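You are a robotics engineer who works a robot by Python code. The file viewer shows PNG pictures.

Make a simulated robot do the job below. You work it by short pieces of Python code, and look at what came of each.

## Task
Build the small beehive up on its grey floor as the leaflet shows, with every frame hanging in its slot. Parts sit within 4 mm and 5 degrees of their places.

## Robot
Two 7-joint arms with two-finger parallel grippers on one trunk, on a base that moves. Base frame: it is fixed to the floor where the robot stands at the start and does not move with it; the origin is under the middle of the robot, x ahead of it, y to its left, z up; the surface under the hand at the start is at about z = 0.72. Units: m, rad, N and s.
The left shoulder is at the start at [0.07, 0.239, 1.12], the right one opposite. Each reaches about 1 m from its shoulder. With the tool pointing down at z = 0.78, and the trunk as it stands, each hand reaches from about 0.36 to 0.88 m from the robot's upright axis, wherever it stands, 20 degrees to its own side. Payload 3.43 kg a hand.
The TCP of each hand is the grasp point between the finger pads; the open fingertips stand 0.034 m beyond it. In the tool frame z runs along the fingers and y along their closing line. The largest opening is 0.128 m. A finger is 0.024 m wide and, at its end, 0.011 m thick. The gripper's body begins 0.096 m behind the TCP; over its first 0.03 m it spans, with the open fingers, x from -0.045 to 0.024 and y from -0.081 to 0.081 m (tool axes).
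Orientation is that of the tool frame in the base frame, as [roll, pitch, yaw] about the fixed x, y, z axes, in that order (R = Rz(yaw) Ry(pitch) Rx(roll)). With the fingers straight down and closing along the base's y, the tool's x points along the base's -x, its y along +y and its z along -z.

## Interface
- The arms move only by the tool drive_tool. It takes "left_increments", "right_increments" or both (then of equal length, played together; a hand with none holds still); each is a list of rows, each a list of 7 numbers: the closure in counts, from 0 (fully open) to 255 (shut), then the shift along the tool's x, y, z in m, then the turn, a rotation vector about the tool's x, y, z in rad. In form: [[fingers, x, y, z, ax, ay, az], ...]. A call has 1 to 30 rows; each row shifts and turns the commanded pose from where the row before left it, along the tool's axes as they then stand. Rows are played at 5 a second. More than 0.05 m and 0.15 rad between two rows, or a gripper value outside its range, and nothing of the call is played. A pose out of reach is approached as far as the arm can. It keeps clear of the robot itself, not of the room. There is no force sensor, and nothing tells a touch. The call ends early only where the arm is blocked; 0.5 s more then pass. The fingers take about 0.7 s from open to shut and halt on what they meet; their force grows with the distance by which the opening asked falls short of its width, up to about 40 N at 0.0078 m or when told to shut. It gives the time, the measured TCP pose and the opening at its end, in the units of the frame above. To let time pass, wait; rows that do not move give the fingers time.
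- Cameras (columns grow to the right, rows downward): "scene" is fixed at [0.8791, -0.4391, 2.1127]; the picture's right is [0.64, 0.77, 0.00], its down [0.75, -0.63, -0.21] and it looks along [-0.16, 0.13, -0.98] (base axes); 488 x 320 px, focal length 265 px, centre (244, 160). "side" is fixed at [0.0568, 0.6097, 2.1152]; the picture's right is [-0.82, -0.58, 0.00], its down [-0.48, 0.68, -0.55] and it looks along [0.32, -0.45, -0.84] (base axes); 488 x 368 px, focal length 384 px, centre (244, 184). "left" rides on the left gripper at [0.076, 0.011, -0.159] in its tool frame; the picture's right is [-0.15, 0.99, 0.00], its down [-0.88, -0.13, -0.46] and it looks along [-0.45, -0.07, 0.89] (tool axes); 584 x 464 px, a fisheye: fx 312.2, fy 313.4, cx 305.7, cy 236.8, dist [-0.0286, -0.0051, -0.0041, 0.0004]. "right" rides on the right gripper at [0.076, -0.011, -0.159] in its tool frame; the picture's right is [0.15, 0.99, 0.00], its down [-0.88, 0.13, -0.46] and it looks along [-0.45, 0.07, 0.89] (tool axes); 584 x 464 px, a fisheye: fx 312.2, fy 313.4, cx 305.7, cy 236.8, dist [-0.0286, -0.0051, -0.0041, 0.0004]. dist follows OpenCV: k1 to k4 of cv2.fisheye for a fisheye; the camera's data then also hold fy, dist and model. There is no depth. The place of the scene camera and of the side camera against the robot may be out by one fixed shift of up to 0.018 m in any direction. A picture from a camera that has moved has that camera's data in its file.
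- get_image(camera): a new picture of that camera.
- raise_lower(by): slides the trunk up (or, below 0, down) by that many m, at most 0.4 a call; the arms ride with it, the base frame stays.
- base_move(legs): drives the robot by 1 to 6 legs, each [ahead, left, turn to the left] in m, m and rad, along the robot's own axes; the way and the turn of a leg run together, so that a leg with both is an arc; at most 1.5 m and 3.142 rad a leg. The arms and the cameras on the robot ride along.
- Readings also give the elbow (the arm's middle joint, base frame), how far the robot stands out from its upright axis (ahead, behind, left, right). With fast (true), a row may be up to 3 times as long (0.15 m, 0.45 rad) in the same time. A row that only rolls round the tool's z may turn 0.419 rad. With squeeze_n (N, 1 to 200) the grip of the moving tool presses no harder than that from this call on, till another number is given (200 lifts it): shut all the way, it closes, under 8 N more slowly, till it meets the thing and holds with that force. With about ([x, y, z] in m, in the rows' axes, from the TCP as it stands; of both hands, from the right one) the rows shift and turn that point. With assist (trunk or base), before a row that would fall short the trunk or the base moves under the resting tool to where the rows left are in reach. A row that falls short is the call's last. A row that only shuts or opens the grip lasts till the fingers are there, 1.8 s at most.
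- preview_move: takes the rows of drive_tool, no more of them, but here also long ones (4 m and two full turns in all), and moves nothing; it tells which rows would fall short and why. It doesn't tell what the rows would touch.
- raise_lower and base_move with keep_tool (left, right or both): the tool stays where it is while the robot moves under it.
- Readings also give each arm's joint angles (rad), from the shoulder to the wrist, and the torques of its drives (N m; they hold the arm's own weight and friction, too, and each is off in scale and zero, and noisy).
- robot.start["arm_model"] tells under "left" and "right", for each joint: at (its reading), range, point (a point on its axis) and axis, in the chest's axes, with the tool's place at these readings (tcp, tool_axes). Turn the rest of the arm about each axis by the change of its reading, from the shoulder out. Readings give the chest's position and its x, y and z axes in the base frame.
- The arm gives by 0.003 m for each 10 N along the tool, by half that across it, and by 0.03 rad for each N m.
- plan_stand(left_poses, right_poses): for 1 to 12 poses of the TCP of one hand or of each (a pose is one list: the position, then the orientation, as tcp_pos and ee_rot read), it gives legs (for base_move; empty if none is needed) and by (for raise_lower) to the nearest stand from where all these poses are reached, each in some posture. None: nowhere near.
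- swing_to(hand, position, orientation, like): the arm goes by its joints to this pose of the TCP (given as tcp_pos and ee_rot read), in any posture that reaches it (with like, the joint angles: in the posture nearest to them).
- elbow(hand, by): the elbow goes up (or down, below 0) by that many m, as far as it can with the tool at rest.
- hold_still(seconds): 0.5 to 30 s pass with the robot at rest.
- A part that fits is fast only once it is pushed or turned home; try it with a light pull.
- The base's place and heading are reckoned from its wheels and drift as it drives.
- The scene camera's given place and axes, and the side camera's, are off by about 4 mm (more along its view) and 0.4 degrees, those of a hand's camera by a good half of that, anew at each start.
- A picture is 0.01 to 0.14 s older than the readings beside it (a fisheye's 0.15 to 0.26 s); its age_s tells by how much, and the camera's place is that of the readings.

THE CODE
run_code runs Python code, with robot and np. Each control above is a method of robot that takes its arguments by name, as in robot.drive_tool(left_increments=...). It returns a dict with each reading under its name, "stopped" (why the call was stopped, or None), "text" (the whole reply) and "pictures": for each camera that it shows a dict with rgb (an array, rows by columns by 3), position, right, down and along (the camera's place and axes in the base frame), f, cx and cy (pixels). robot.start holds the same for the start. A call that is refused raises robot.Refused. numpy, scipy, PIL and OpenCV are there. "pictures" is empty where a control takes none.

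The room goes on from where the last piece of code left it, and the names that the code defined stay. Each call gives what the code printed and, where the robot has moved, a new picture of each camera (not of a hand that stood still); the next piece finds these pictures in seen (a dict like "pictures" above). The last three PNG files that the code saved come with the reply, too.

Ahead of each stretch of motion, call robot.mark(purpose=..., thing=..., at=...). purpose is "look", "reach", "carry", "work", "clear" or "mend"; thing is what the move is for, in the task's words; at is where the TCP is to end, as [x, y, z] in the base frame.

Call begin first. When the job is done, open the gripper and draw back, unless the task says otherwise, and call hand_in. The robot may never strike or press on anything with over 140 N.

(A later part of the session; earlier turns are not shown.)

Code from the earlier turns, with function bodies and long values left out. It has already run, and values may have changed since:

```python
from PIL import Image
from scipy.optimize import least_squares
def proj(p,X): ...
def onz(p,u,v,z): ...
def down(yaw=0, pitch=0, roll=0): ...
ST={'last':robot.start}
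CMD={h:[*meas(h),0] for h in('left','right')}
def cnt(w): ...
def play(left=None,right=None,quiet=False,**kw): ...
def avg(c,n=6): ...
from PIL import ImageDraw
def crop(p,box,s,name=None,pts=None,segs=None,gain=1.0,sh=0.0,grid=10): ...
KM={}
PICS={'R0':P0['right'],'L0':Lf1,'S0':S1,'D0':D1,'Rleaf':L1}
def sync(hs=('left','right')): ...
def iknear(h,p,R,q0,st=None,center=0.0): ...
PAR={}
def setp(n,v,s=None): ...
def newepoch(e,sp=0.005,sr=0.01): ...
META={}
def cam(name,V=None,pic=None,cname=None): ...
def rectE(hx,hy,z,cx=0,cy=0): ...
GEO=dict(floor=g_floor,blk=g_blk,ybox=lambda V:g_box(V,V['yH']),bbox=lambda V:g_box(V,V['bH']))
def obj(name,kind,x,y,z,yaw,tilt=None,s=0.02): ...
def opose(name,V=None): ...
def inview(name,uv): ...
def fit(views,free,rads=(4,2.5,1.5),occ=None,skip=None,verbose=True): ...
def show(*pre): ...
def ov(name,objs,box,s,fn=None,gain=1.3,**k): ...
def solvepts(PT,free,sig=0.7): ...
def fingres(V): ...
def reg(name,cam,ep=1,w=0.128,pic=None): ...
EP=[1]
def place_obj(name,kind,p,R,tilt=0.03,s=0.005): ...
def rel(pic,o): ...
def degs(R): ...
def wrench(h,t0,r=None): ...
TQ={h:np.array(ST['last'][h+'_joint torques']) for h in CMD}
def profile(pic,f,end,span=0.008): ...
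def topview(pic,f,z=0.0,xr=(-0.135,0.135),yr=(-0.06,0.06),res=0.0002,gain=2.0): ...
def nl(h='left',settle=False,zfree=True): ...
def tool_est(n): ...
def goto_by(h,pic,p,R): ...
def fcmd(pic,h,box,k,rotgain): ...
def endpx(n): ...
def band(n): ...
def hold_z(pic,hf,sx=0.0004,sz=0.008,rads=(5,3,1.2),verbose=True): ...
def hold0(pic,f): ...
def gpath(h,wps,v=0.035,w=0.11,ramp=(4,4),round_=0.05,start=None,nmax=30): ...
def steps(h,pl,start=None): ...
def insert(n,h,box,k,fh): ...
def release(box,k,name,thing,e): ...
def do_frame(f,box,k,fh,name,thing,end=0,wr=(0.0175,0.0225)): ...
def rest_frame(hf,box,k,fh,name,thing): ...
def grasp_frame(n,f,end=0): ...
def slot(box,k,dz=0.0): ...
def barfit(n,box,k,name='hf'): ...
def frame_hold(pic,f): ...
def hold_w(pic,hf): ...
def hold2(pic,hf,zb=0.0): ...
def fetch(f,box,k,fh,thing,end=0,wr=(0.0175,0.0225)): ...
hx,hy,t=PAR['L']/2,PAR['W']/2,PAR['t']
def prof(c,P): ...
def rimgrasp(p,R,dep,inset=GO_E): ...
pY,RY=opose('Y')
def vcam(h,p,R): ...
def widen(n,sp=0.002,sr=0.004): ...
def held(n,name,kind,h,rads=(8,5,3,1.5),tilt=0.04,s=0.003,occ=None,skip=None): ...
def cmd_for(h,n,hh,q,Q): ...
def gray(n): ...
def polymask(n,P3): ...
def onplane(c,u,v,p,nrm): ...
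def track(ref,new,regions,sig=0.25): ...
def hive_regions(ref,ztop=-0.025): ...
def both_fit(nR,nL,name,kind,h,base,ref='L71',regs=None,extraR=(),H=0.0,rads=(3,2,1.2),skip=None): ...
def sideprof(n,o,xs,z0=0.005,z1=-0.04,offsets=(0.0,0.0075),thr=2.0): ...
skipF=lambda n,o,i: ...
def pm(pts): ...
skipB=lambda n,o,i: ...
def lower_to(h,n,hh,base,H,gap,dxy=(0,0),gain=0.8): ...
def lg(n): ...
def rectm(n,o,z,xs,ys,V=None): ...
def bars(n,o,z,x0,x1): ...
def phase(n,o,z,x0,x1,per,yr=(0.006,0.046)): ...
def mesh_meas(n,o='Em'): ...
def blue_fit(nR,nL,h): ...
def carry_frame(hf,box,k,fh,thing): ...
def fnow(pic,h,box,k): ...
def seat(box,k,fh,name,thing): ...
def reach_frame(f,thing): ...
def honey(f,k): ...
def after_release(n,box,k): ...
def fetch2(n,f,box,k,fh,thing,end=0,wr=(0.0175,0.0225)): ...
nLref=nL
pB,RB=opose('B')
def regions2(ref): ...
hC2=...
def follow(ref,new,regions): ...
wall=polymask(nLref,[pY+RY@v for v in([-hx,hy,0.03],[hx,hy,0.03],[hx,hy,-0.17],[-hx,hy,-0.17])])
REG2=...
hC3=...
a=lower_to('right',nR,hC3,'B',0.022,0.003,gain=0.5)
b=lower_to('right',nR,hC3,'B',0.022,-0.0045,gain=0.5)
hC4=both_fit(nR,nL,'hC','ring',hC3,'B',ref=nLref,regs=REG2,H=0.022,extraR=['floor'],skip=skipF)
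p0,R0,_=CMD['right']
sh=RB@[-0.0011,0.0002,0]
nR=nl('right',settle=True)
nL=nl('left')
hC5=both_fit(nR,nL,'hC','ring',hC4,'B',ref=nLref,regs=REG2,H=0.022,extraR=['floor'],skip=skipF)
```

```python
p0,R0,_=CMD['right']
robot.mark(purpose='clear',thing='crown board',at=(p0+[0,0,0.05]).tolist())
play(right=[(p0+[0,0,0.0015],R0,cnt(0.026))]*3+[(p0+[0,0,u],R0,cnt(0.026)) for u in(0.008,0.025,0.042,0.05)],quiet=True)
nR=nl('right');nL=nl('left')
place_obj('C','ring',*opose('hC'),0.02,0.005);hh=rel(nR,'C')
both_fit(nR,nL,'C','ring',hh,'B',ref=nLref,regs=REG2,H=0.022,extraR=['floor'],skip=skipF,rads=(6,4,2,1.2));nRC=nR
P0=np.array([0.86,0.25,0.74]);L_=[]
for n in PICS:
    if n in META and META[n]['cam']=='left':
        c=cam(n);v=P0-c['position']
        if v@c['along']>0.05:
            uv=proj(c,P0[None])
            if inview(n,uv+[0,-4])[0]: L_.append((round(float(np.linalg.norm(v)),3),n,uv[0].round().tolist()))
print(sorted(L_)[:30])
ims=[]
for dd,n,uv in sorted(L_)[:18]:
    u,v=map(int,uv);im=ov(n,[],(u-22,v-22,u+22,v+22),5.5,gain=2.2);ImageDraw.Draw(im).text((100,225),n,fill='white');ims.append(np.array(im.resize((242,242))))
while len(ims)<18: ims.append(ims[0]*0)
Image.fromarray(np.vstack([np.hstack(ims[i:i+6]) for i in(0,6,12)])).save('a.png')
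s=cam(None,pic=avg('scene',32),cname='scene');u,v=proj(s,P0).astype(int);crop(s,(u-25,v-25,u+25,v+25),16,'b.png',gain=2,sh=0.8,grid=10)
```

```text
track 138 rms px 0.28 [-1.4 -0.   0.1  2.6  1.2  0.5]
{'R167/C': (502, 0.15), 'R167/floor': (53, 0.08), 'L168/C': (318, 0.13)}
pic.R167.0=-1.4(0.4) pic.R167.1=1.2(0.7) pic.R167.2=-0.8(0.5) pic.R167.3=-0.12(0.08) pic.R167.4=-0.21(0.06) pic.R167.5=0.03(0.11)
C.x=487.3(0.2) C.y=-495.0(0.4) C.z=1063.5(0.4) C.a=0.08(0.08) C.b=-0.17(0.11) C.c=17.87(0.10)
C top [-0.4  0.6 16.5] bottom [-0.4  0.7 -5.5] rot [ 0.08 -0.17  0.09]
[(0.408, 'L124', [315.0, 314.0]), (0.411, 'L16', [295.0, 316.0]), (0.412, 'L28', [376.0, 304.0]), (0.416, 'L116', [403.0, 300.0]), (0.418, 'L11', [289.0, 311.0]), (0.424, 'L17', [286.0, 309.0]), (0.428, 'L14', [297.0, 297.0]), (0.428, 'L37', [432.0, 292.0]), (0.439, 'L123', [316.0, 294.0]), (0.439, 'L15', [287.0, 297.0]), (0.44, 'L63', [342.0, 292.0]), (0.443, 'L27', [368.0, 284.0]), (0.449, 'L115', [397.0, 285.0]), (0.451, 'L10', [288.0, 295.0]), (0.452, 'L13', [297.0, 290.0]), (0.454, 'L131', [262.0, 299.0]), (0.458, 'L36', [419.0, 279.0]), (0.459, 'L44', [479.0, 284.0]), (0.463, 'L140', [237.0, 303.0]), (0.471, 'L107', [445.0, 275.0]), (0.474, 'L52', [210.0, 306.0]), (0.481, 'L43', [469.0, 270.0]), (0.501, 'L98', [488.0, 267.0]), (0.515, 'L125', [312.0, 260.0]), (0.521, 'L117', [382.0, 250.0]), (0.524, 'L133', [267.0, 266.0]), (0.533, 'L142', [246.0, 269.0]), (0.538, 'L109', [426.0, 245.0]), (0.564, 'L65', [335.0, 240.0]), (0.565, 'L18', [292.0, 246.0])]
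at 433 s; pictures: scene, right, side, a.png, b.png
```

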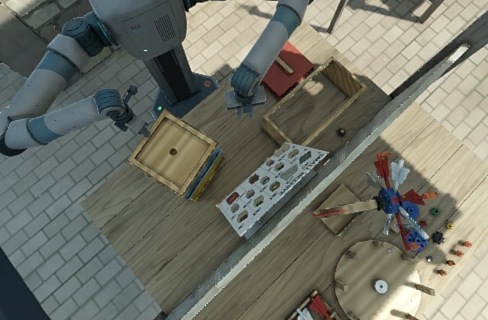

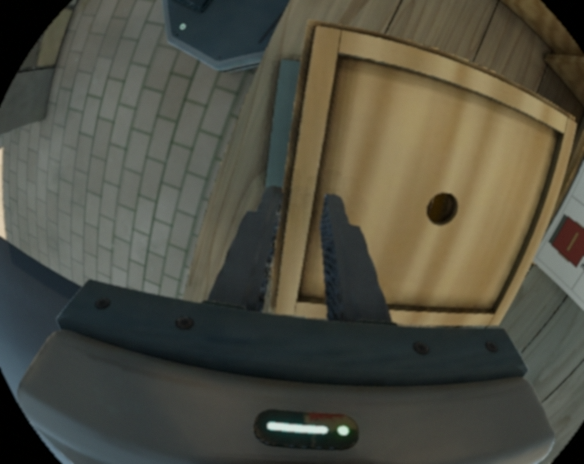

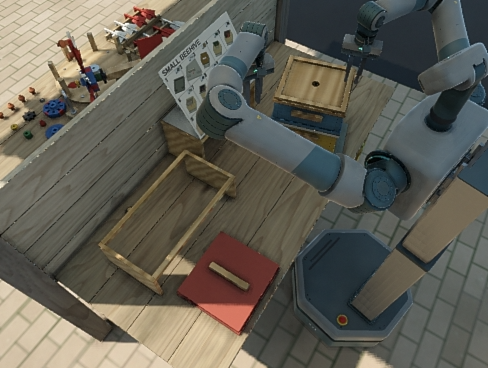

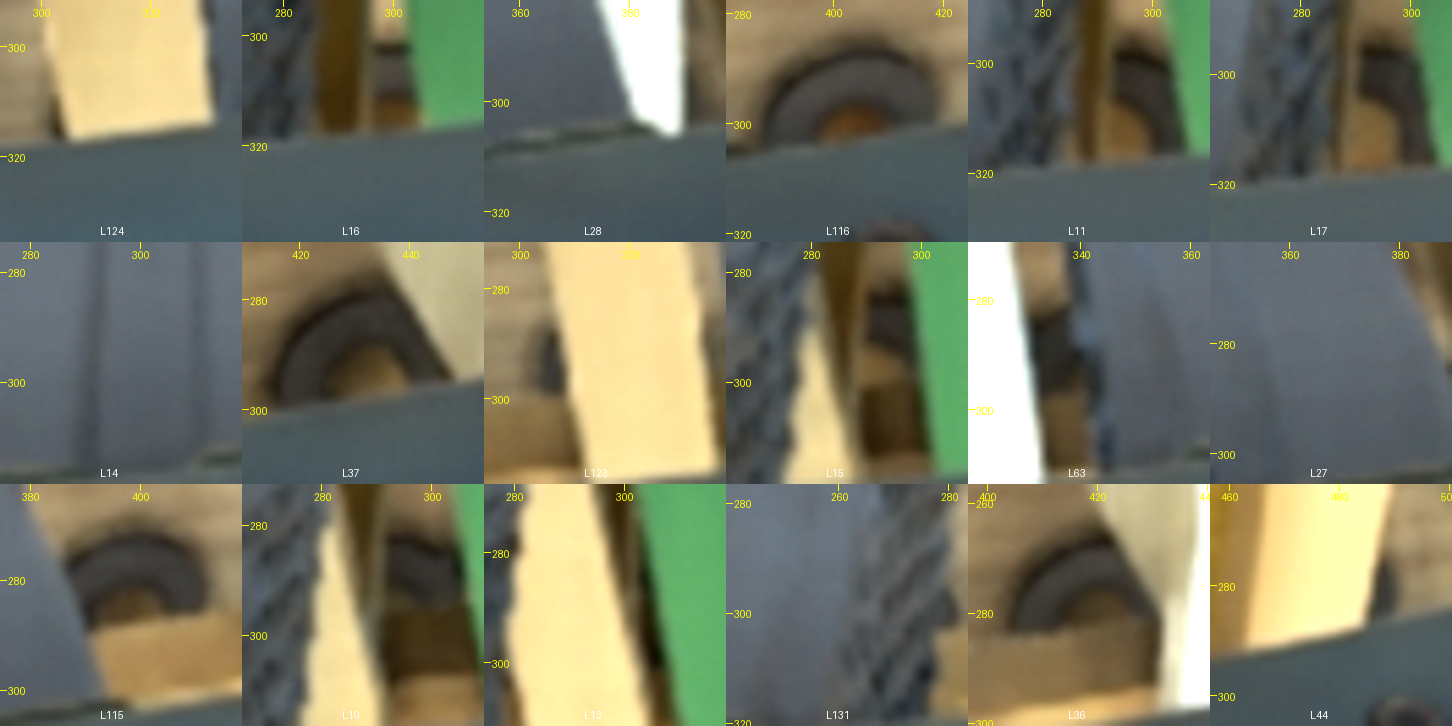

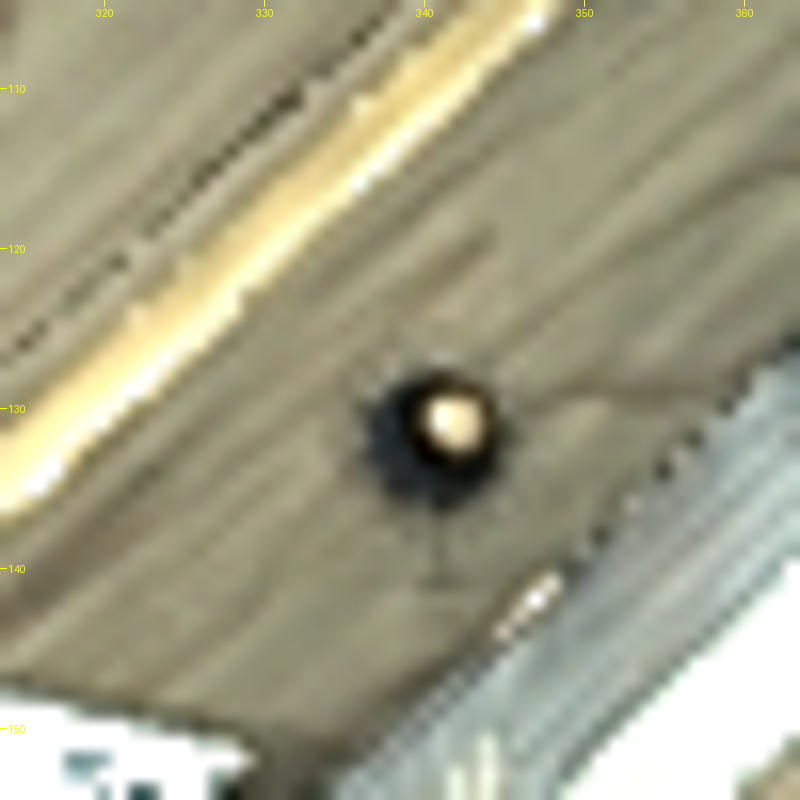

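```python
ims=[]
for dd,n,uv in sorted(L_)[18:48]:
    u,v=map(int,uv)
    if u<22 or u>562: continue
    im=ov(n,[],(u-20,v-20,u+20,v+20),6,gain=2.2);ImageDraw.Draw(im).text((100,225),n,fill='white');ims.append(np.array(im.resize((240,240))))
while len(ims)<24: ims.append(ims[0]*0)
Image.fromarray(np.vstack([np.hstack(ims[i:i+6]) for i in(0,6,12,18)])).save('a.png')
ov('L151',[],(370,190,510,320),8,'b.png',gain=1.2,sh=0.6)
ov('L142',[],(100,0,480,340),3.2,'c.png',gain=1.5)
```

```text
at 433 s; pictures: a.png, b.png, c.png
```

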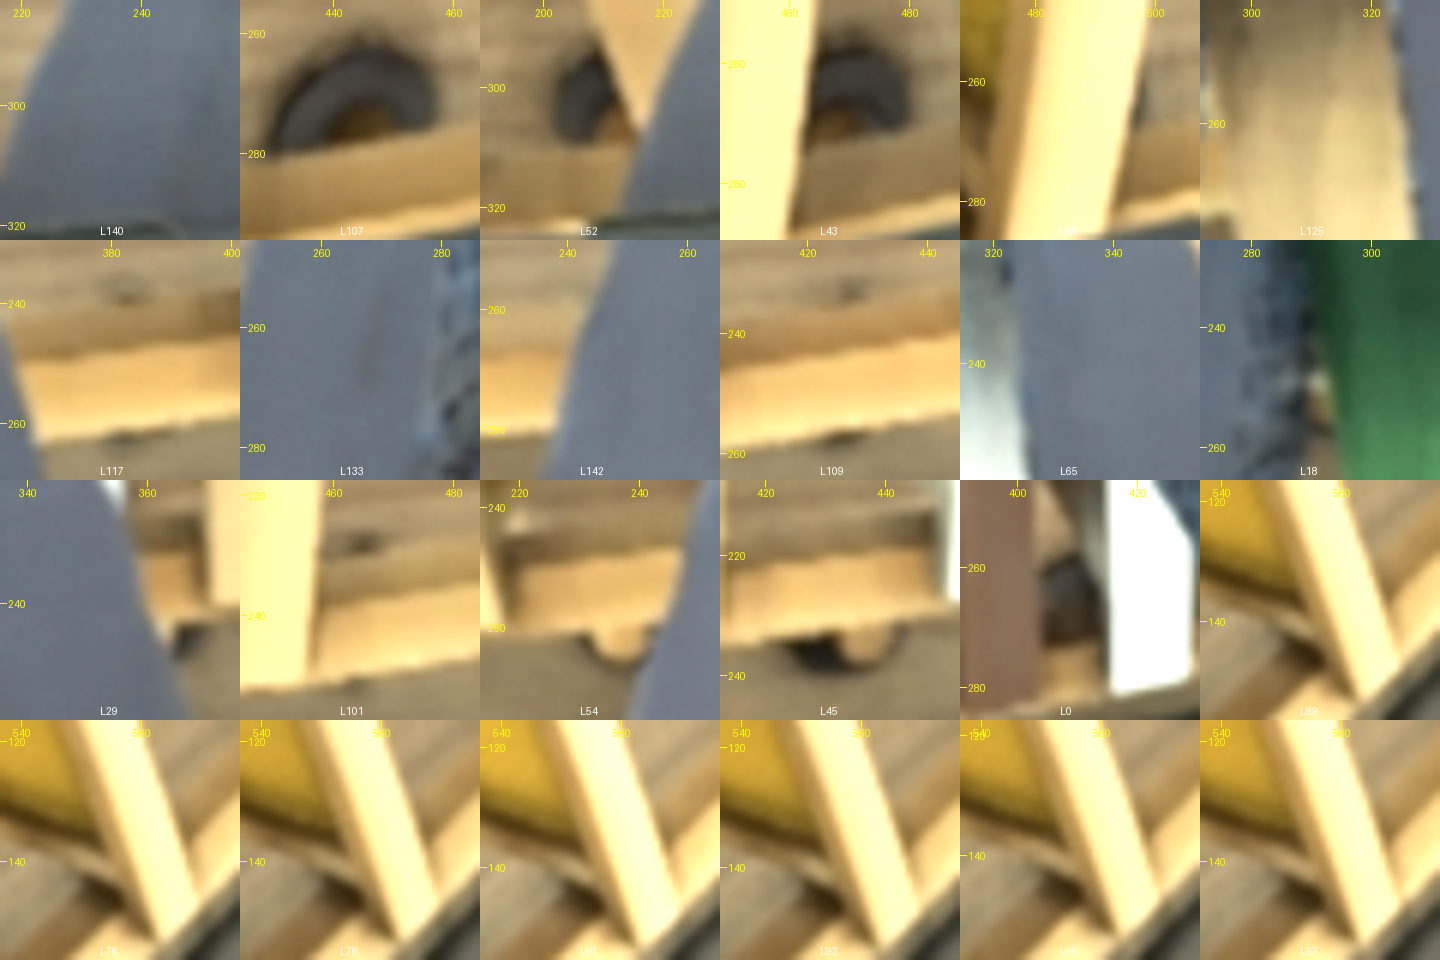

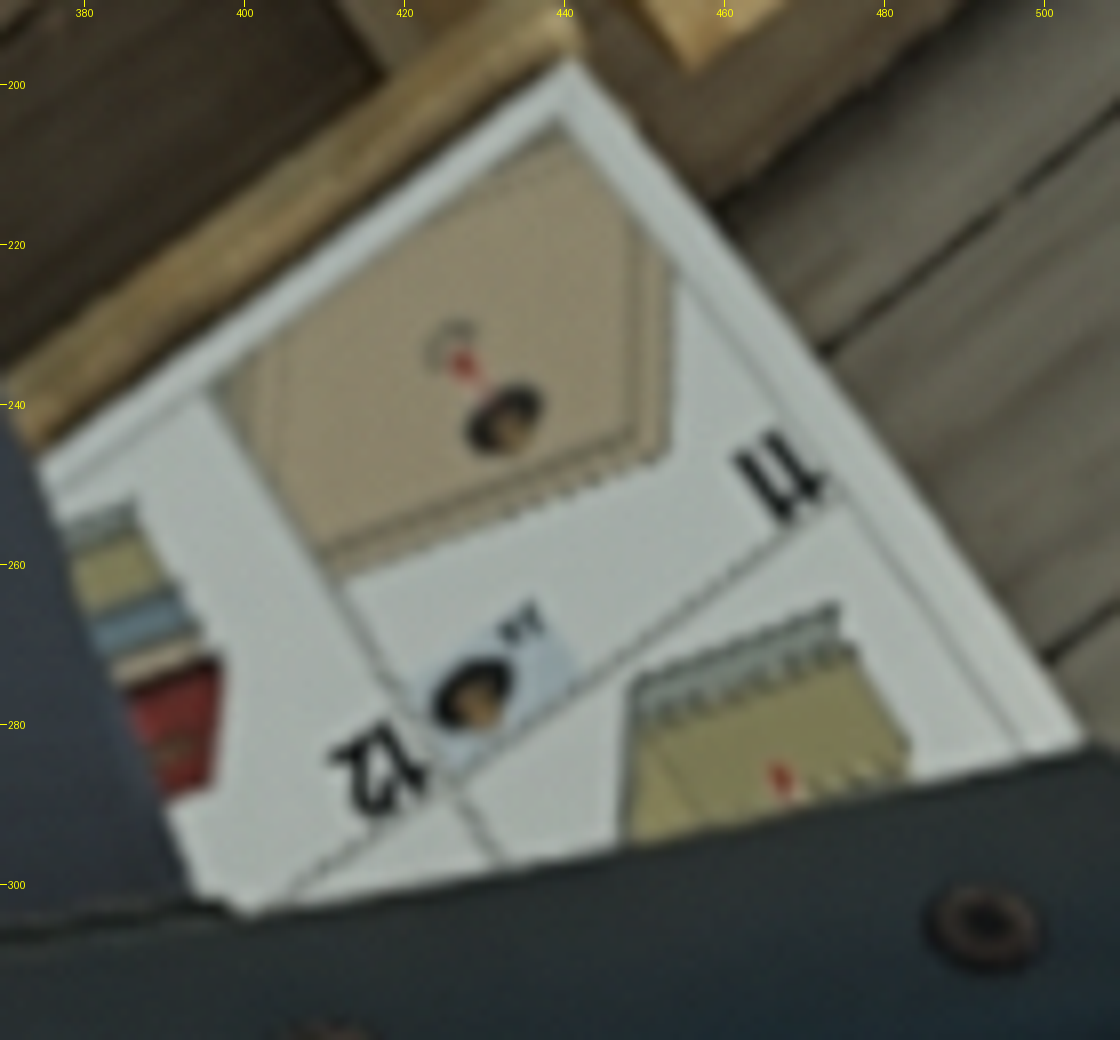

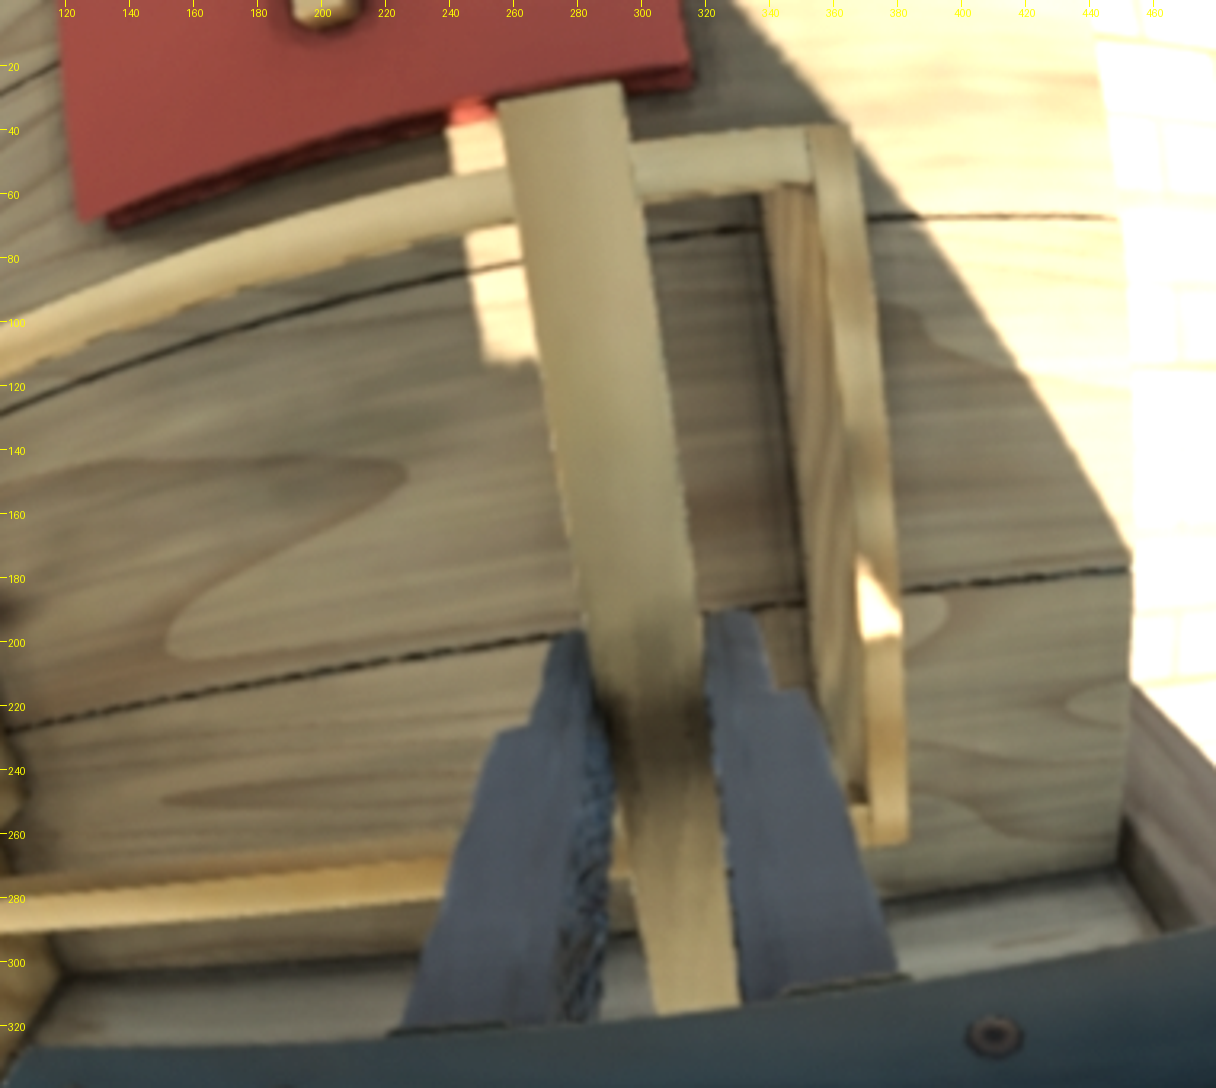

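```python
PICS['S9']=dict(avg('scene',32));reg('S9','scene')
U={n:uv for dd,n,uv in L_}
def tile(n,half,sc,x,y): u,v=map(int,U[n]);return (n,u-half+x/sc-0.5,v-half+y/sc-0.5)
disc=[tile('L116',22,5.5,*p) for p in((37,135),(50,95),(85,60),(125,47),(165,52),(200,80),(211,110))]+[tile('L107',20,6,*p) for p in((35,145),(55,95),(100,58),(140,50),(180,65),(198,105))]+[tile('L115',22,5.5,*p) for p in((70,80),(100,58),(140,50),(185,65),(206,100))]+[tile('L37',22,5.5,*p) for p in((30,140),(50,90),(100,55),(140,47))]+[tile('L45',20,6,*p) for p in((72,168),(95,190),(130,197))]+[tile('L54',20,6,*p) for p in((100,160),(120,182),(150,188))]
disc+=[('S9',340.5+4.35*np.cos(a),131.9+4.25*np.sin(a)) for a in np.radians([60,120,180,240,300])]
knob=[tile('L45',20,6,*p) for p in((117,170),(135,186),(160,182),(176,160))]+[tile('L54',20,6,*p) for p in((115,160),(130,178),(155,177))]+[('S9',341.85+1.7*np.cos(a),130.85+1.7*np.sin(a)) for a in np.radians([0,90,180,270])]
kb=[tile('L116',22,5.5,*p) for p in((95,135),(110,112),(135,104),(160,112))]+[tile('L107',20,6,*p) for p in((88,140),(105,112),(135,103),(158,118))]+[tile('L37',22,5.5,*p) for p in((85,150),(100,115),(135,100),(165,110))]
def circ_res(x):
    r=[]
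    for pts,z,rad in((disc,x[2],x[3]),(knob,x[4],x[5]),(kb,x[2],x[5])):
        for n,u,v in pts:
            P=onz(cam(n),u,v,z);off=x[6:8] if n=='S9' else 0;r.append((np.linalg.norm(P[:2]-x[:2]-off)-rad)/0.001)
    return np.r_[r,x[6:8]/0.004,(x[2]-0.732)/0.006]
sol=least_squares(circ_res,[0.86,0.25,0.731,0.021,0.753,0.009,0,0],loss='soft_l1');print(sol.x.round(4),np.abs(sol.fun).max())
c=cam('L142');widen('L142')
for nm,(u,v,z) in dict(rail_out1=(150,288,0.872),rail_out2=(240,281,0.872),rail_in=(150,277,0.872),wall1=(150,303,0.72),wall2=(420,274,0.72),nearrail=(330,42,0.872)).items(): print(nm,onz(c,u,v,z).round(3))
print(ST['last']['robot x, y, heading'])
```

```text
[0.8697 0.2548 0.7286 0.0234 0.7493 0.0088 0.0004 0.0004] 3.7858290605853586
rail_out1 [0.801 0.146 0.872]
rail_out2 [0.796 0.278 0.872]
rail_in [0.783 0.153 0.872]
wall1 [0.944 0.015 0.72 ]
wall2 [0.917 0.561 0.72 ]
nearrail [0.54  0.406 0.872]
[-0.0219, -0.228, -0.177]
at 433 s; pictures: none, as the robot has not moved
```

```python
PICS['D9']=dict(avg('side',32));reg('D9','side')
R0_=np.array([0.38,0.25,0.76]);L2_=[]
for n in PICS:
    if n in META and META[n]['cam']=='left':
        c=cam(n);v=R0_-c['position']
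        if v@c['along']>0.05:
            uv=proj(c,np.array([R0_+[sx*0.14,sy*0.14,0] for sx in(-1,0,1) for sy in(-1,0,1)]));L2_.append((int(inview(n,uv).sum()),n))
print(sorted(L2_)[::-1][:12])
u,v=proj(cam('S9'),R0_).astype(int);a=ov('S9',[],(u-45,max(0,v-45),u+45,v+45),8,gain=1.2,sh=0.8)
u,v=proj(cam('D9'),R0_).astype(int);b=ov('D9',[],(u-65,v-65,u+65,v+65),5.54,gain=1.2,sh=0.8)
Image.fromarray(np.hstack([np.array(a)[:715],np.array(b)[:715]])).save('a.png')
best_=[n for k,n in sorted(L2_)[::-1][:3]]
Image.fromarray(np.hstack([ov(n,[],(150,0,584,340),1.7,gain=1.2) for n in best_[:2]])).save('b.png')
ov('L102',[],(440,100,560,240),7,'c.png',gain=1.2,sh=0.6)
```

```text
[(7, 'L3'), (5, 'L5'), (5, 'L4'), (5, 'L0'), (4, 'L54'), (4, 'L2'), (3, 'L65'), (3, 'L64'), (3, 'L63'), (3, 'L53'), (3, 'L52'), (3, 'L45')]
at 433 s; pictures: a.png, b.png, c.png
```

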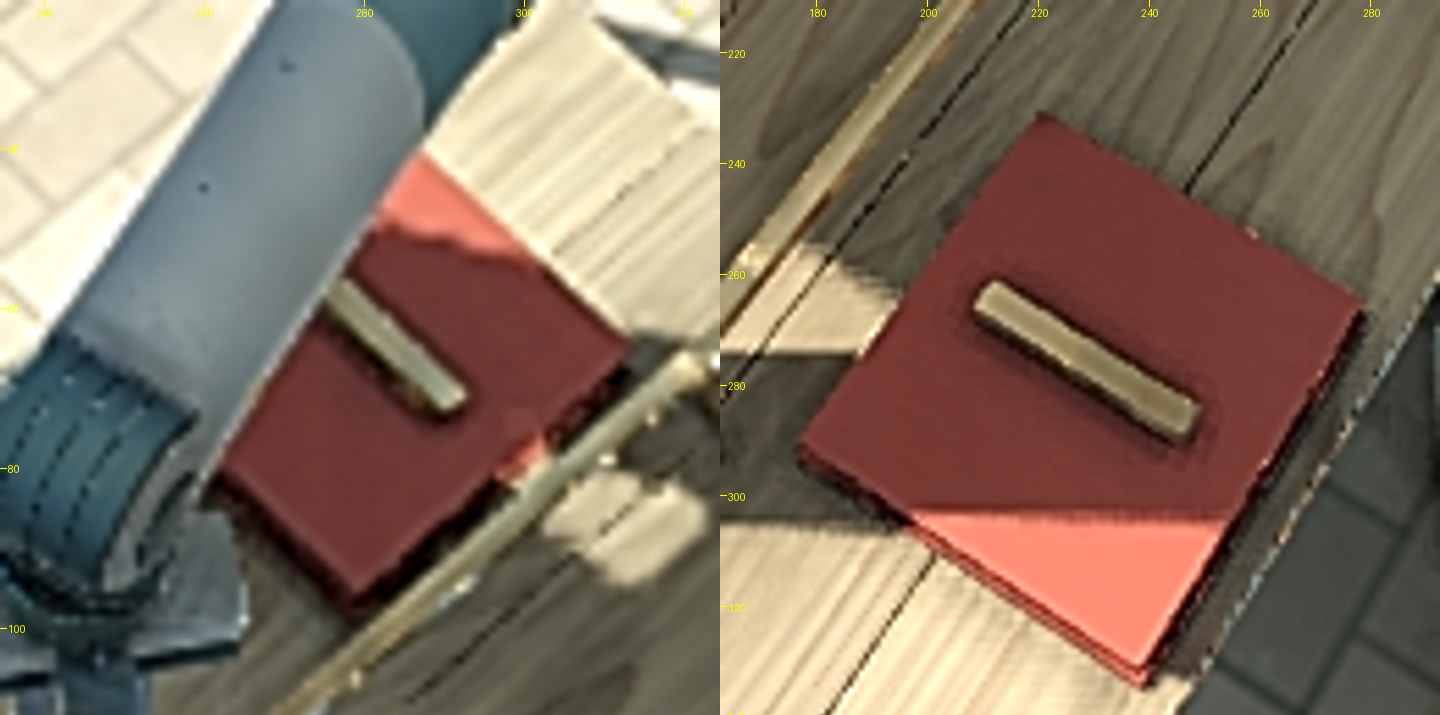

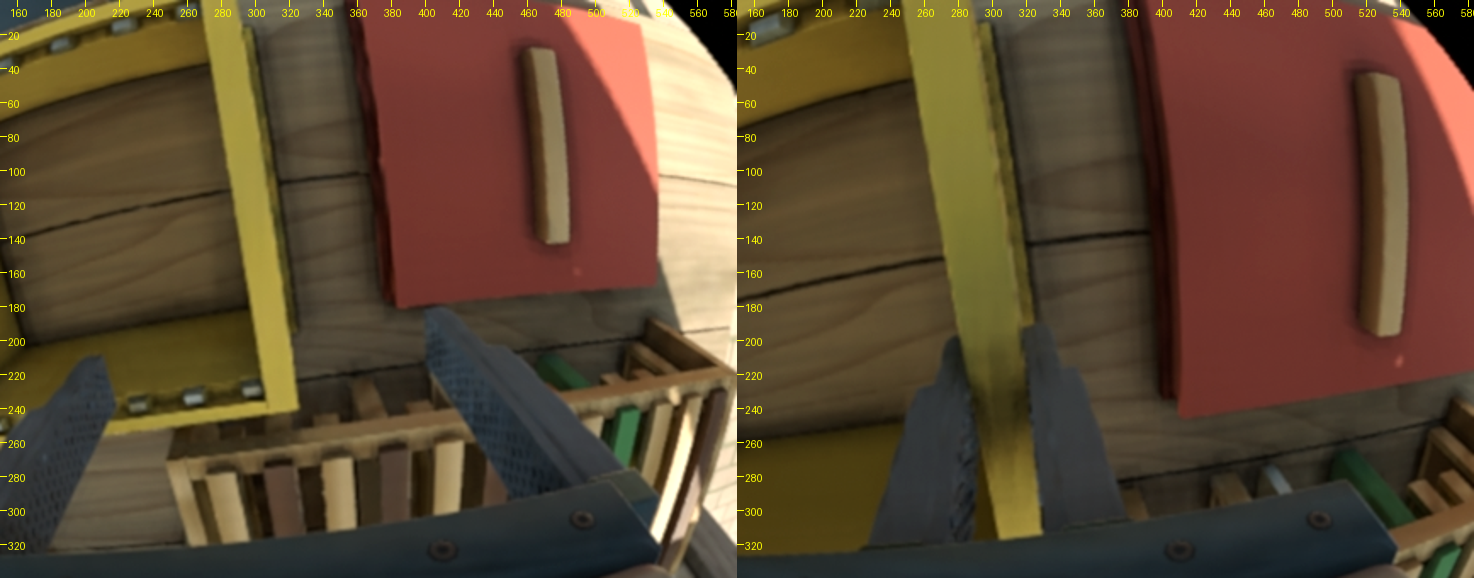

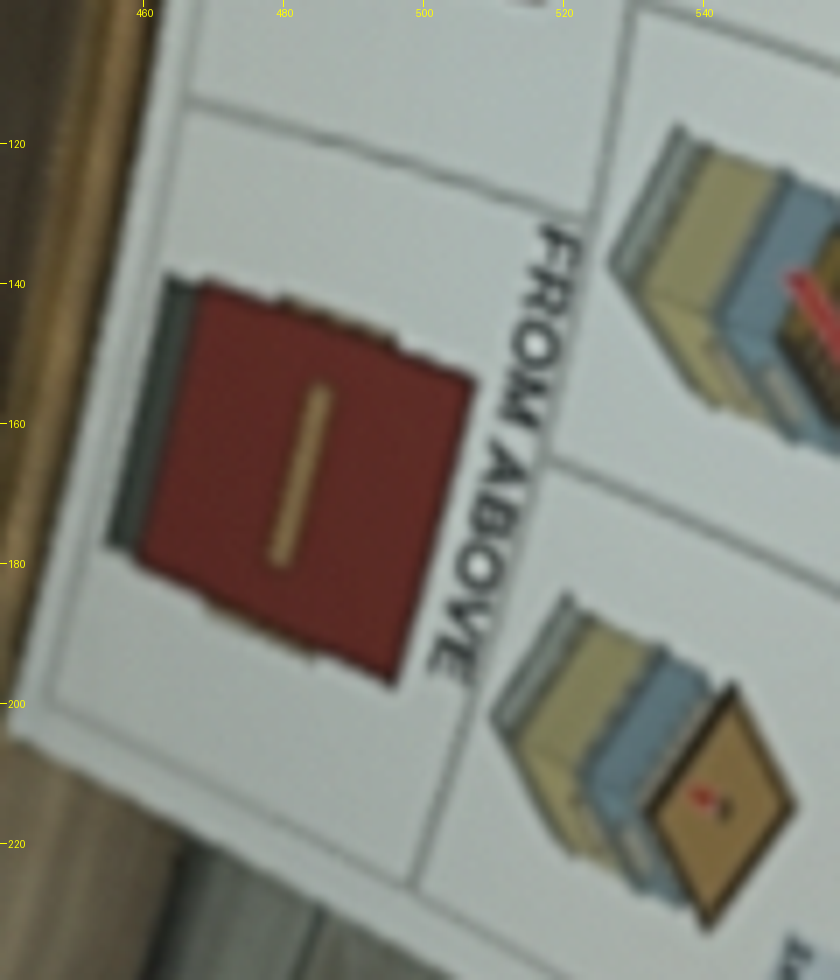

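```python
def g_roof(V):
    hx,hy=V['rL']/2,V['rW']/2;a,b,h=V['kW']/2,V['kL']/2,V['kH']
    return rectE(hx,hy,0)+rectE(a,b,h),[((-hx,-hy,-0.008),(hx,hy,0)),((-a,-b,0),(a,b,h))]
GEO['roof']=g_roof
for k,v,s_ in(('rL',0.285,0.02),('rW',0.27,0.02),('kW',0.02,0.005),('kL',0.15,0.02),('kH',0.02,0.008)): setp(k,v,s_)
obj('R0','roof',0.38,0.25,0.76,92.8,None,0.02)
PT=[('D9','R0',lambda V:(-V['rL']/2,-V['rW']/2,0),(220.8,231)),('D9','R0',lambda V:(-V['rL']/2,V['rW']/2,0),(278.5,265.5)),('D9','R0',lambda V:(V['rL']/2,V['rW']/2,0),(238.5,331.5)),('D9','R0',lambda V:(V['rL']/2,-V['rW']/2,0),(176.8,290.5)),
('L3','R0',lambda V:(-V['rL']/2,-V['rW']/2,0),(383,180.5)),('L3','R0',lambda V:(V['rL']/2,-V['rW']/2,0),(536,168)),('L5','R0',lambda V:(-V['rL']/2,-V['rW']/2,0),(410,245)),
('L142','R0',lambda V:(-V['rL']/2,-V['rW']/2,0),(123.5,68)),('L142','R0',lambda V:(V['rL']/2,-V['rW']/2,0),(315,19)),
('L3','R0',lambda V:(0,-V['kL']/2,V['kH']),(478,142.5)),('L3','R0',lambda V:(0,V['kL']/2,V['kH']),(468,28)),('L5','R0',lambda V:(0,-V['kL']/2,V['kH']),(533.5,197)),('L5','R0',lambda V:(0,V['kL']/2,V['kH']),(530,43.5)),
('S9','R0',lambda V:(-V['rL']/2,-V['rW']/2,0),(279,96)),('S9','R0',lambda V:(V['rL']/2,-V['rW']/2,0),(313,64.5))]
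solvepts(PT,['R0.','rL','rW','kL','kH'],1.0);show('R0.','rL','rW','kL','kH')
fit({n:['R0'] for n in('L3','L4','L5','L142','L54','L18','D9')},['R0.','rL','rW','kL','kH','kW'],rads=(3,2,1.2));show('R0.','rL','rW','kL','kH','kW')
pR0,RR0=opose('R0')
c=cam('L5');zz=np.arange(0.005,-0.06,-0.0005);ys=np.linspace(-0.1,0.05,60)
A=prof(c,np.array([[pR0+RR0@[-PAR['rL']/2,y,z] for y in np.linspace(-0.15,0.08,460)] for z in zz]))
Image.fromarray(np.clip(A*3,0,255).astype(np.uint8)).resize((1380,390)).save('b.png')
A=A[:,100:400].mean(1);g=np.linalg.norm(A[2:]-A[:-2],axis=1);print([(round(zz[i+1]*1e3,1),round(g[i],1)) for i in range(1,len(g)-1) if g[i]>=g[i-1] and g[i]>g[i+1] and g[i]>0.8])
ov('L5',['R0'],(370,0,584,270),4,'a.png',gain=1.6);ov('L5',[],(380,190,440,255),13,'c.png',gain=2.8)
```

```text
[[1.9, 1.4], [1.6, 0.9], [0.6, 1.3], [1.8, 1.5], [-0.6, -0.4], [0.3, -0.8], [0.8, 0.8], [0.1, 1.2], [-0.5, -0.2], [-0.4, 0.3], [0.2, 0.3], [-1.5, 0.4], [1.0, 0.4], [-0.4, -0.8], [0.9, -0.1]]
R0.x=368.6(0.0) R0.y=255.0(0.0) R0.z=768.7(0.0) R0.c=92.66(0.00)
rL=276.1(0.0)
rW=255.3(0.0)
kL=160.5(0.0)
kH=20.6(0.0)
Traceback (most recent call last):
  File "code22", line 38, in solve
    r=res(x);J=np.array([(res(x+1e-3*e)-r)/1e-3 for e in np.eye(len(x))]).T
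  File "code22", line 36, in res
    return np.concatenate(r+[np.atleast_1d(f(V)) for f in EXTRA])
                                           ~^^^
  File "code22", line 20, in fingres
    r+=list((proj(tcam(h,V),X)-A[:,2:]).ravel())
                  ~~~~^^^^^
  File "code22", line 10, in tcam
    c,A=mount(h,V);q=dict(P0[h]);q['position']=c;q['right'],q['down'],q['along']=A.T;return q
                          ~~^^^
IndexError: only integers, slices (`:`), ellipsis (`...`), numpy.newaxis (`None`) and integer or boolean arrays are valid indices
at 433 s; pictures: none, as the robot has not moved
```

```python
P0=robot.start['pictures'];print(np.abs(fingres(PAR)).max())
fit({n:['R0'] for n in('L3','L4','L5','L142','L54','L18')},['R0.','rL','rW','kL','kH','kW'],rads=(3,2,1.2));show('R0.','rL','rW','kL','kH','kW')
pR0,RR0=opose('R0')
c=cam('L5');zz=np.arange(0.005,-0.06,-0.0005)
A=prof(c,np.array([[pR0+RR0@[-PAR['rL']/2,y,z] for y in np.linspace(-0.15,0.08,460)] for z in zz]))
Image.fromarray(np.clip(A*3,0,255).astype(np.uint8)).resize((1380,390)).save('b.png')
A=A[:,100:400].mean(1);g=np.linalg.norm(A[2:]-A[:-2],axis=1);print([(round(zz[i+1]*1e3,1),round(g[i],1)) for i in range(1,len(g)-1) if g[i]>=g[i-1] and g[i]>g[i+1] and g[i]>0.8])
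ov('L5',['R0'],(370,0,584,270),4,'a.png',gain=1.6);ov('L5',[],(380,190,440,255),13,'c.png',gain=2.8)
```

```text
2.069025216239595
{'L3/R0': (291, 0.17), 'L4/R0': (250, 0.21), 'L5/R0': (273, 0.15), 'L142/R0': (53, 0.81), 'L54/R0': (122, 0.58), 'L18/R0': (82, 0.18)}
R0.x=368.2(0.1) R0.y=256.5(0.1) R0.z=765.7(0.2) R0.c=92.80(0.05)
rL=276.8(0.2)
rW=259.9(0.3)
kL=160.2(0.3)
kH=23.8(0.2)
kW=21.4(0.2)
[(np.float64(-0.5), np.float64(5.4)), (np.float64(-16.5), np.float64(2.8)), (np.float64(-27.5), np.float64(0.9)), (np.float64(-57.5), np.float64(1.1))]
at 433 s; pictures: b.png, a.png, c.png
```

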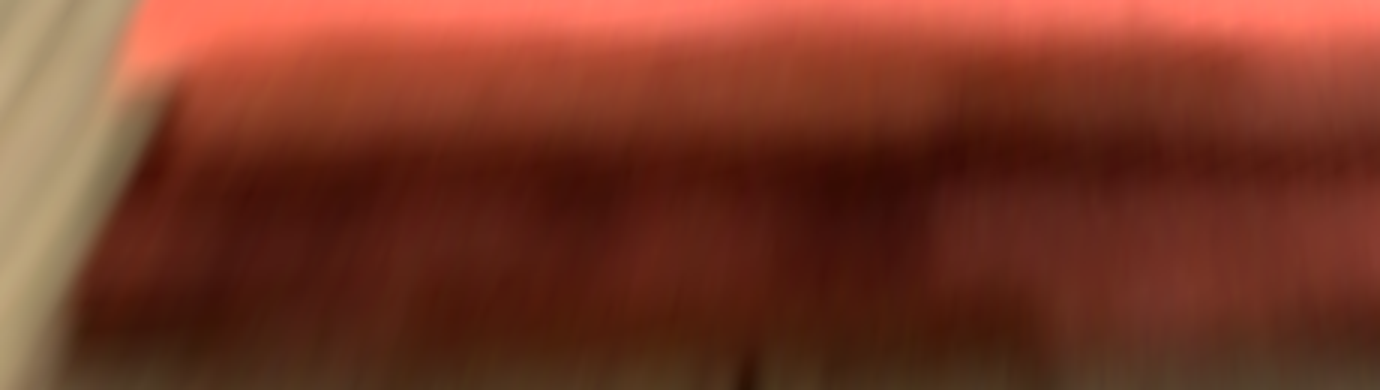

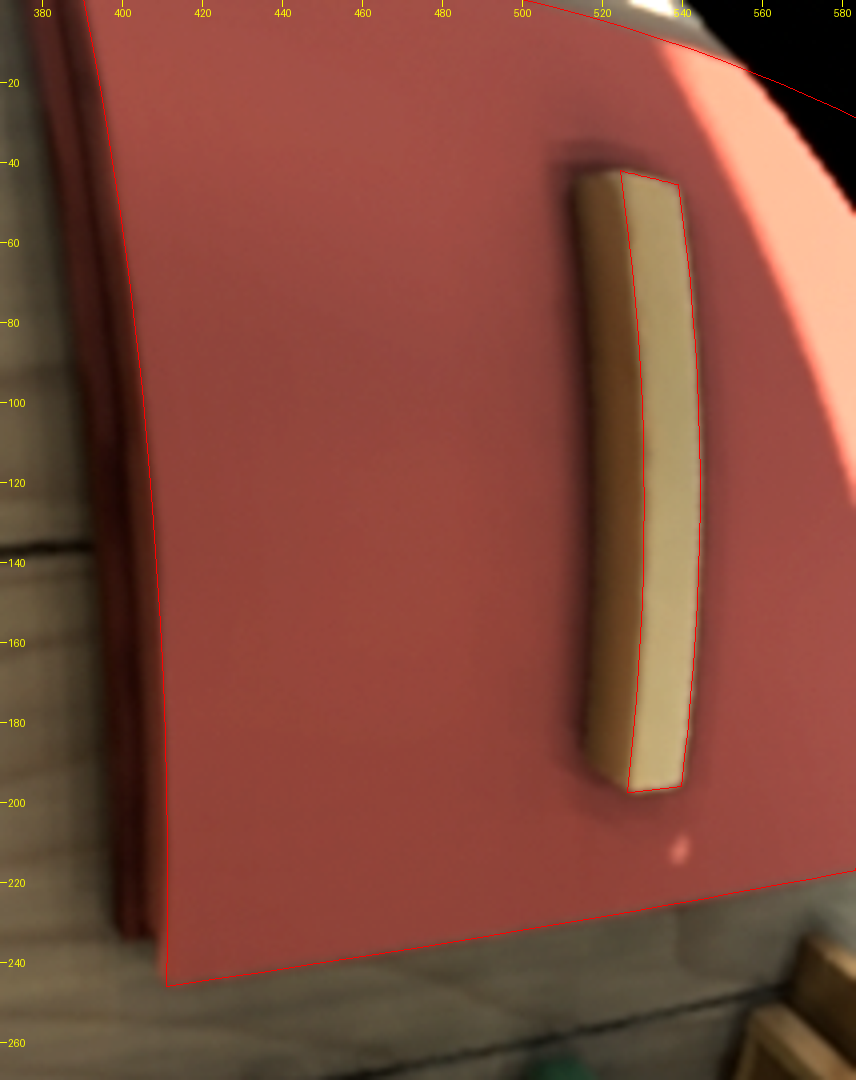

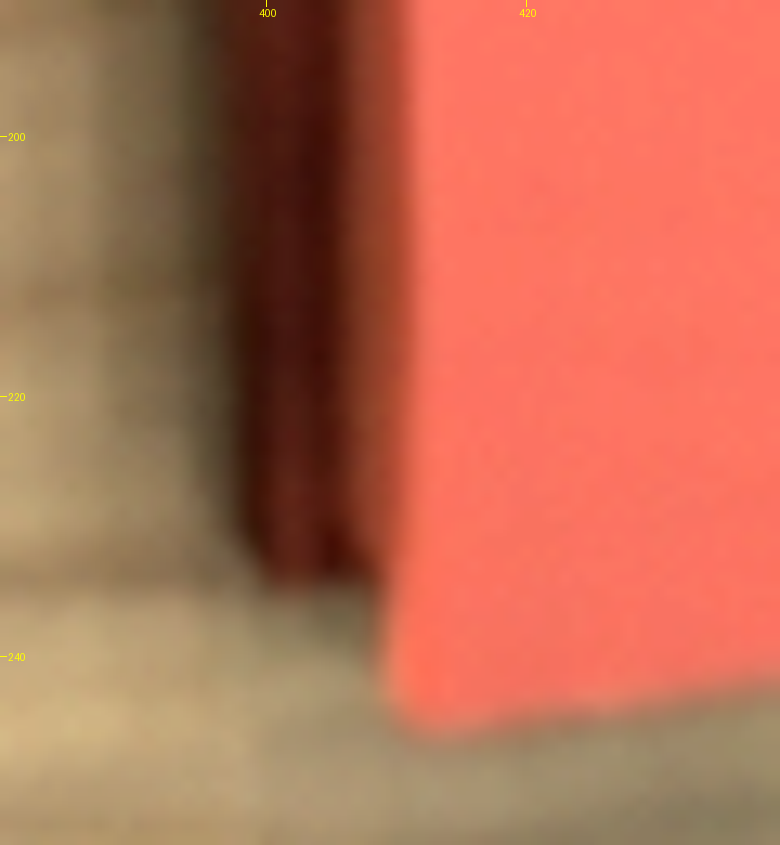

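```python
PL=np.array([0.8697,0.2548,0.7286]);pCr,RCr=opose('C')
def plug_tool(c,psi,pitch,zg=0.0135):
    R=down(psi,pitch);return c+[0,0,zg]-R[:,2]*0.0235,R
qL=np.array(ST['last']['left_joint angles']);rg=KM['left']['rg']
def chest_of(x,y,h,dz): return [x+0.005*np.cos(h),y+0.005*np.sin(h),1.265+dz,h]
def margins(stn,pitch,psi=3):
    out=[];q=qL
    P=[plug_tool(PL+[0,0,0.18],psi,pitch),plug_tool(PL,psi,pitch),plug_tool(np.r_[pCr[:2],1.10],-50,pitch),(np.r_[pR0[:2],0.8015],down(2.8)),(np.r_[pCr[:2],1.185],down(-72.2)),(np.r_[pCr[:2],1.135],down(-72.2))]
    for p,R in P:
        q1,e=iknear('left',p,R,qL,stn,0.2);m=np.minimum(q1-rg[:,0],rg[:,1]-q1);m[3]=min(m[3],q1[3]-0.35);out.append(m.min() if e<1e-3 else -e*10-0.5)
    return np.array(out)
res_=[]
for x in(-0.022,0.0):
  for y in(-0.228,-0.17,-0.12,-0.07):
    for h in(-0.177,-0.3,-0.45,-0.6):
      for dz in(0,-0.08):
        m=margins(chest_of(x,y,h,dz),12);res_.append((m.min().round(2),x,y,h,dz,m.round(2).tolist()))
for r_ in sorted(res_,reverse=True)[:22]: print(r_)
print(margins(chest_of(-0.022,-0.228,-0.177,-0.08),20))
```

```text
(np.float64(0.25), -0.022, -0.17, -0.6, 0, [0.65, 0.31, 0.71, 0.25, 0.55, 0.6])
(np.float64(0.24), 0.0, -0.228, -0.45, -0.08, [0.6, 0.41, 0.67, 0.24, 0.48, 0.54])
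(np.float64(0.24), 0.0, -0.228, -0.6, 0, [0.63, 0.26, 0.51, 0.24, 0.58, 0.63])
(np.float64(0.24), 0.0, -0.228, -0.6, -0.08, [0.64, 0.5, 0.59, 0.24, 0.48, 0.54])
(np.float64(0.24), -0.022, -0.228, -0.6, -0.08, [0.54, 0.33, 0.63, 0.24, 0.47, 0.53])
(np.float64(0.23), 0.0, -0.17, -0.45, 0, [0.67, 0.37, 0.54, 0.23, 0.46, 0.47])
(np.float64(0.22), 0.0, -0.17, -0.6, 0, [0.64, 0.49, 0.68, 0.22, 0.56, 0.61])
(np.float64(0.21), 0.0, -0.228, -0.3, -0.08, [0.46, 0.21, 0.5, 0.23, 0.4, 0.41])
(np.float64(0.19), -0.022, -0.228, -0.45, -0.08, [0.45, 0.19, 0.68, 0.27, 0.47, 0.53])
(np.float64(0.18), -0.022, -0.12, -0.45, 0, [0.67, 0.31, 0.44, 0.18, 0.34, 0.35])
(np.float64(0.18), -0.022, -0.12, -0.6, 0, [0.65, 0.46, 0.63, 0.18, 0.52, 0.56])
(np.float64(0.16), -0.022, -0.17, -0.3, -0.08, [0.45, 0.19, 0.37, 0.16, 0.25, 0.27])
(np.float64(0.16), -0.022, -0.17, -0.6, -0.08, [0.65, 0.53, 0.66, 0.16, 0.45, 0.51])
(np.float64(0.15), 0.0, -0.12, -0.6, 0, [0.65, 0.61, 0.61, 0.15, 0.53, 0.55])
(np.float64(0.14), 0.0, -0.12, -0.3, 0, [0.66, 0.3, 0.25, 0.16, 0.14, 0.15])
(np.float64(0.14), 0.0, -0.12, -0.45, 0, [0.67, 0.5, 0.43, 0.14, 0.34, 0.35])
(np.float64(0.14), -0.022, -0.17, -0.45, -0.08, [0.61, 0.42, 0.55, 0.14, 0.43, 0.46])
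(np.float64(0.13), 0.0, -0.17, -0.3, 0, [0.57, 0.13, 0.37, 0.24, 0.28, 0.28])
(np.float64(0.13), -0.022, -0.17, -0.45, 0, [0.57, 0.13, 0.55, 0.27, 0.47, 0.48])
(np.float64(0.12), 0.0, -0.17, -0.6, -0.08, [0.64, 0.65, 0.67, 0.12, 0.46, 0.52])
(np.float64(0.11), 0.0, -0.17, -0.3, -0.08, [0.61, 0.42, 0.37, 0.11, 0.25, 0.27])
(np.float64(0.11), -0.022, -0.07, -0.45, 0, [0.68, 0.42, 0.33, 0.11, 0.2, 0.21])
[0.4024 0.0595 0.4254 0.2974 0.2468 0.2623]
at 433 s; pictures: none, as the robot has not moved
```

```python
print(margins(chest_of(0.0,-0.17,-0.5,0),12).round(2))
gpP,gRP=plug_tool(PL,3,11)
robot.mark(purpose='reach',thing='plug',at=gpP.tolist())
r=robot.base_move(legs=[[0.005,0.062,-0.323]],keep_tool='left');ST['last']=r;print(r['text'])
sync();EP[0]=2;newepoch(2)
nL=nl('left',settle=True);nR=nl('right')
fit({nL:['C']},['ep2.'],rads=(8,5,3,1.5));show('ep2.')
ov(nL,['C'],(0,0,584,400),2.2,'a.png',gain=1.3);ov(nR,['C','floor'],(100,0,584,340),2.6,'b.png',gain=1.3)
```

```text
[0.67 0.42 0.6  0.23 0.53 0.53]
t: 435.9
left_tcp_pos: [0.5835, -0.198, 1.174]
left_ee_rot: [-3.14, 0.001, 2.598]
left_grip_width: 0.0277
left_joint angles: [2.211, 0.85, -1.988, 2.025, 1.972, -1.471, 1.042]
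left_joint torques: [18.17, -6.95, 10.72, -2.86, 0.27, 0.32, -0.23]
left_elbow: [0.5543, 0.1404, 1.4326]
right_tcp_pos: [0.2694, -0.5875, 1.1349]
right_ee_rot: [3.13, -0.002, 1.545]
right_grip_width: 0.0267
right_joint angles: [1.834, 0.913, -1.522, 2.316, 1.854, -1.641, 2.501]
right_joint torques: [16.8, -2.51, 7.23, -1.17, -0.2, -0.05, 0.1]
right_elbow: [0.0331, -0.8298, 1.3368]
trunk travel left (down, up): [-0.74, 0.2]
robot x, y, heading: [0.002, -0.1689, -0.513]
stands out: [0.569, 0.299, 0.622, 0.629]
chest position: [0.0089, -0.1725, 1.26]
chest axes: [[0.8696, -0.4937, -0.0035], [0.4937, 0.8697, -0.0003], [0.0032, -0.0015, 1.0]]
{'L169/C': (319, 0.12)}
ep2.0=-0.8(0.7) ep2.1=1.0(0.8) ep2.2=0.13(0.10)
at 436 s; pictures: scene, right, left, side, a.png, b.png
```

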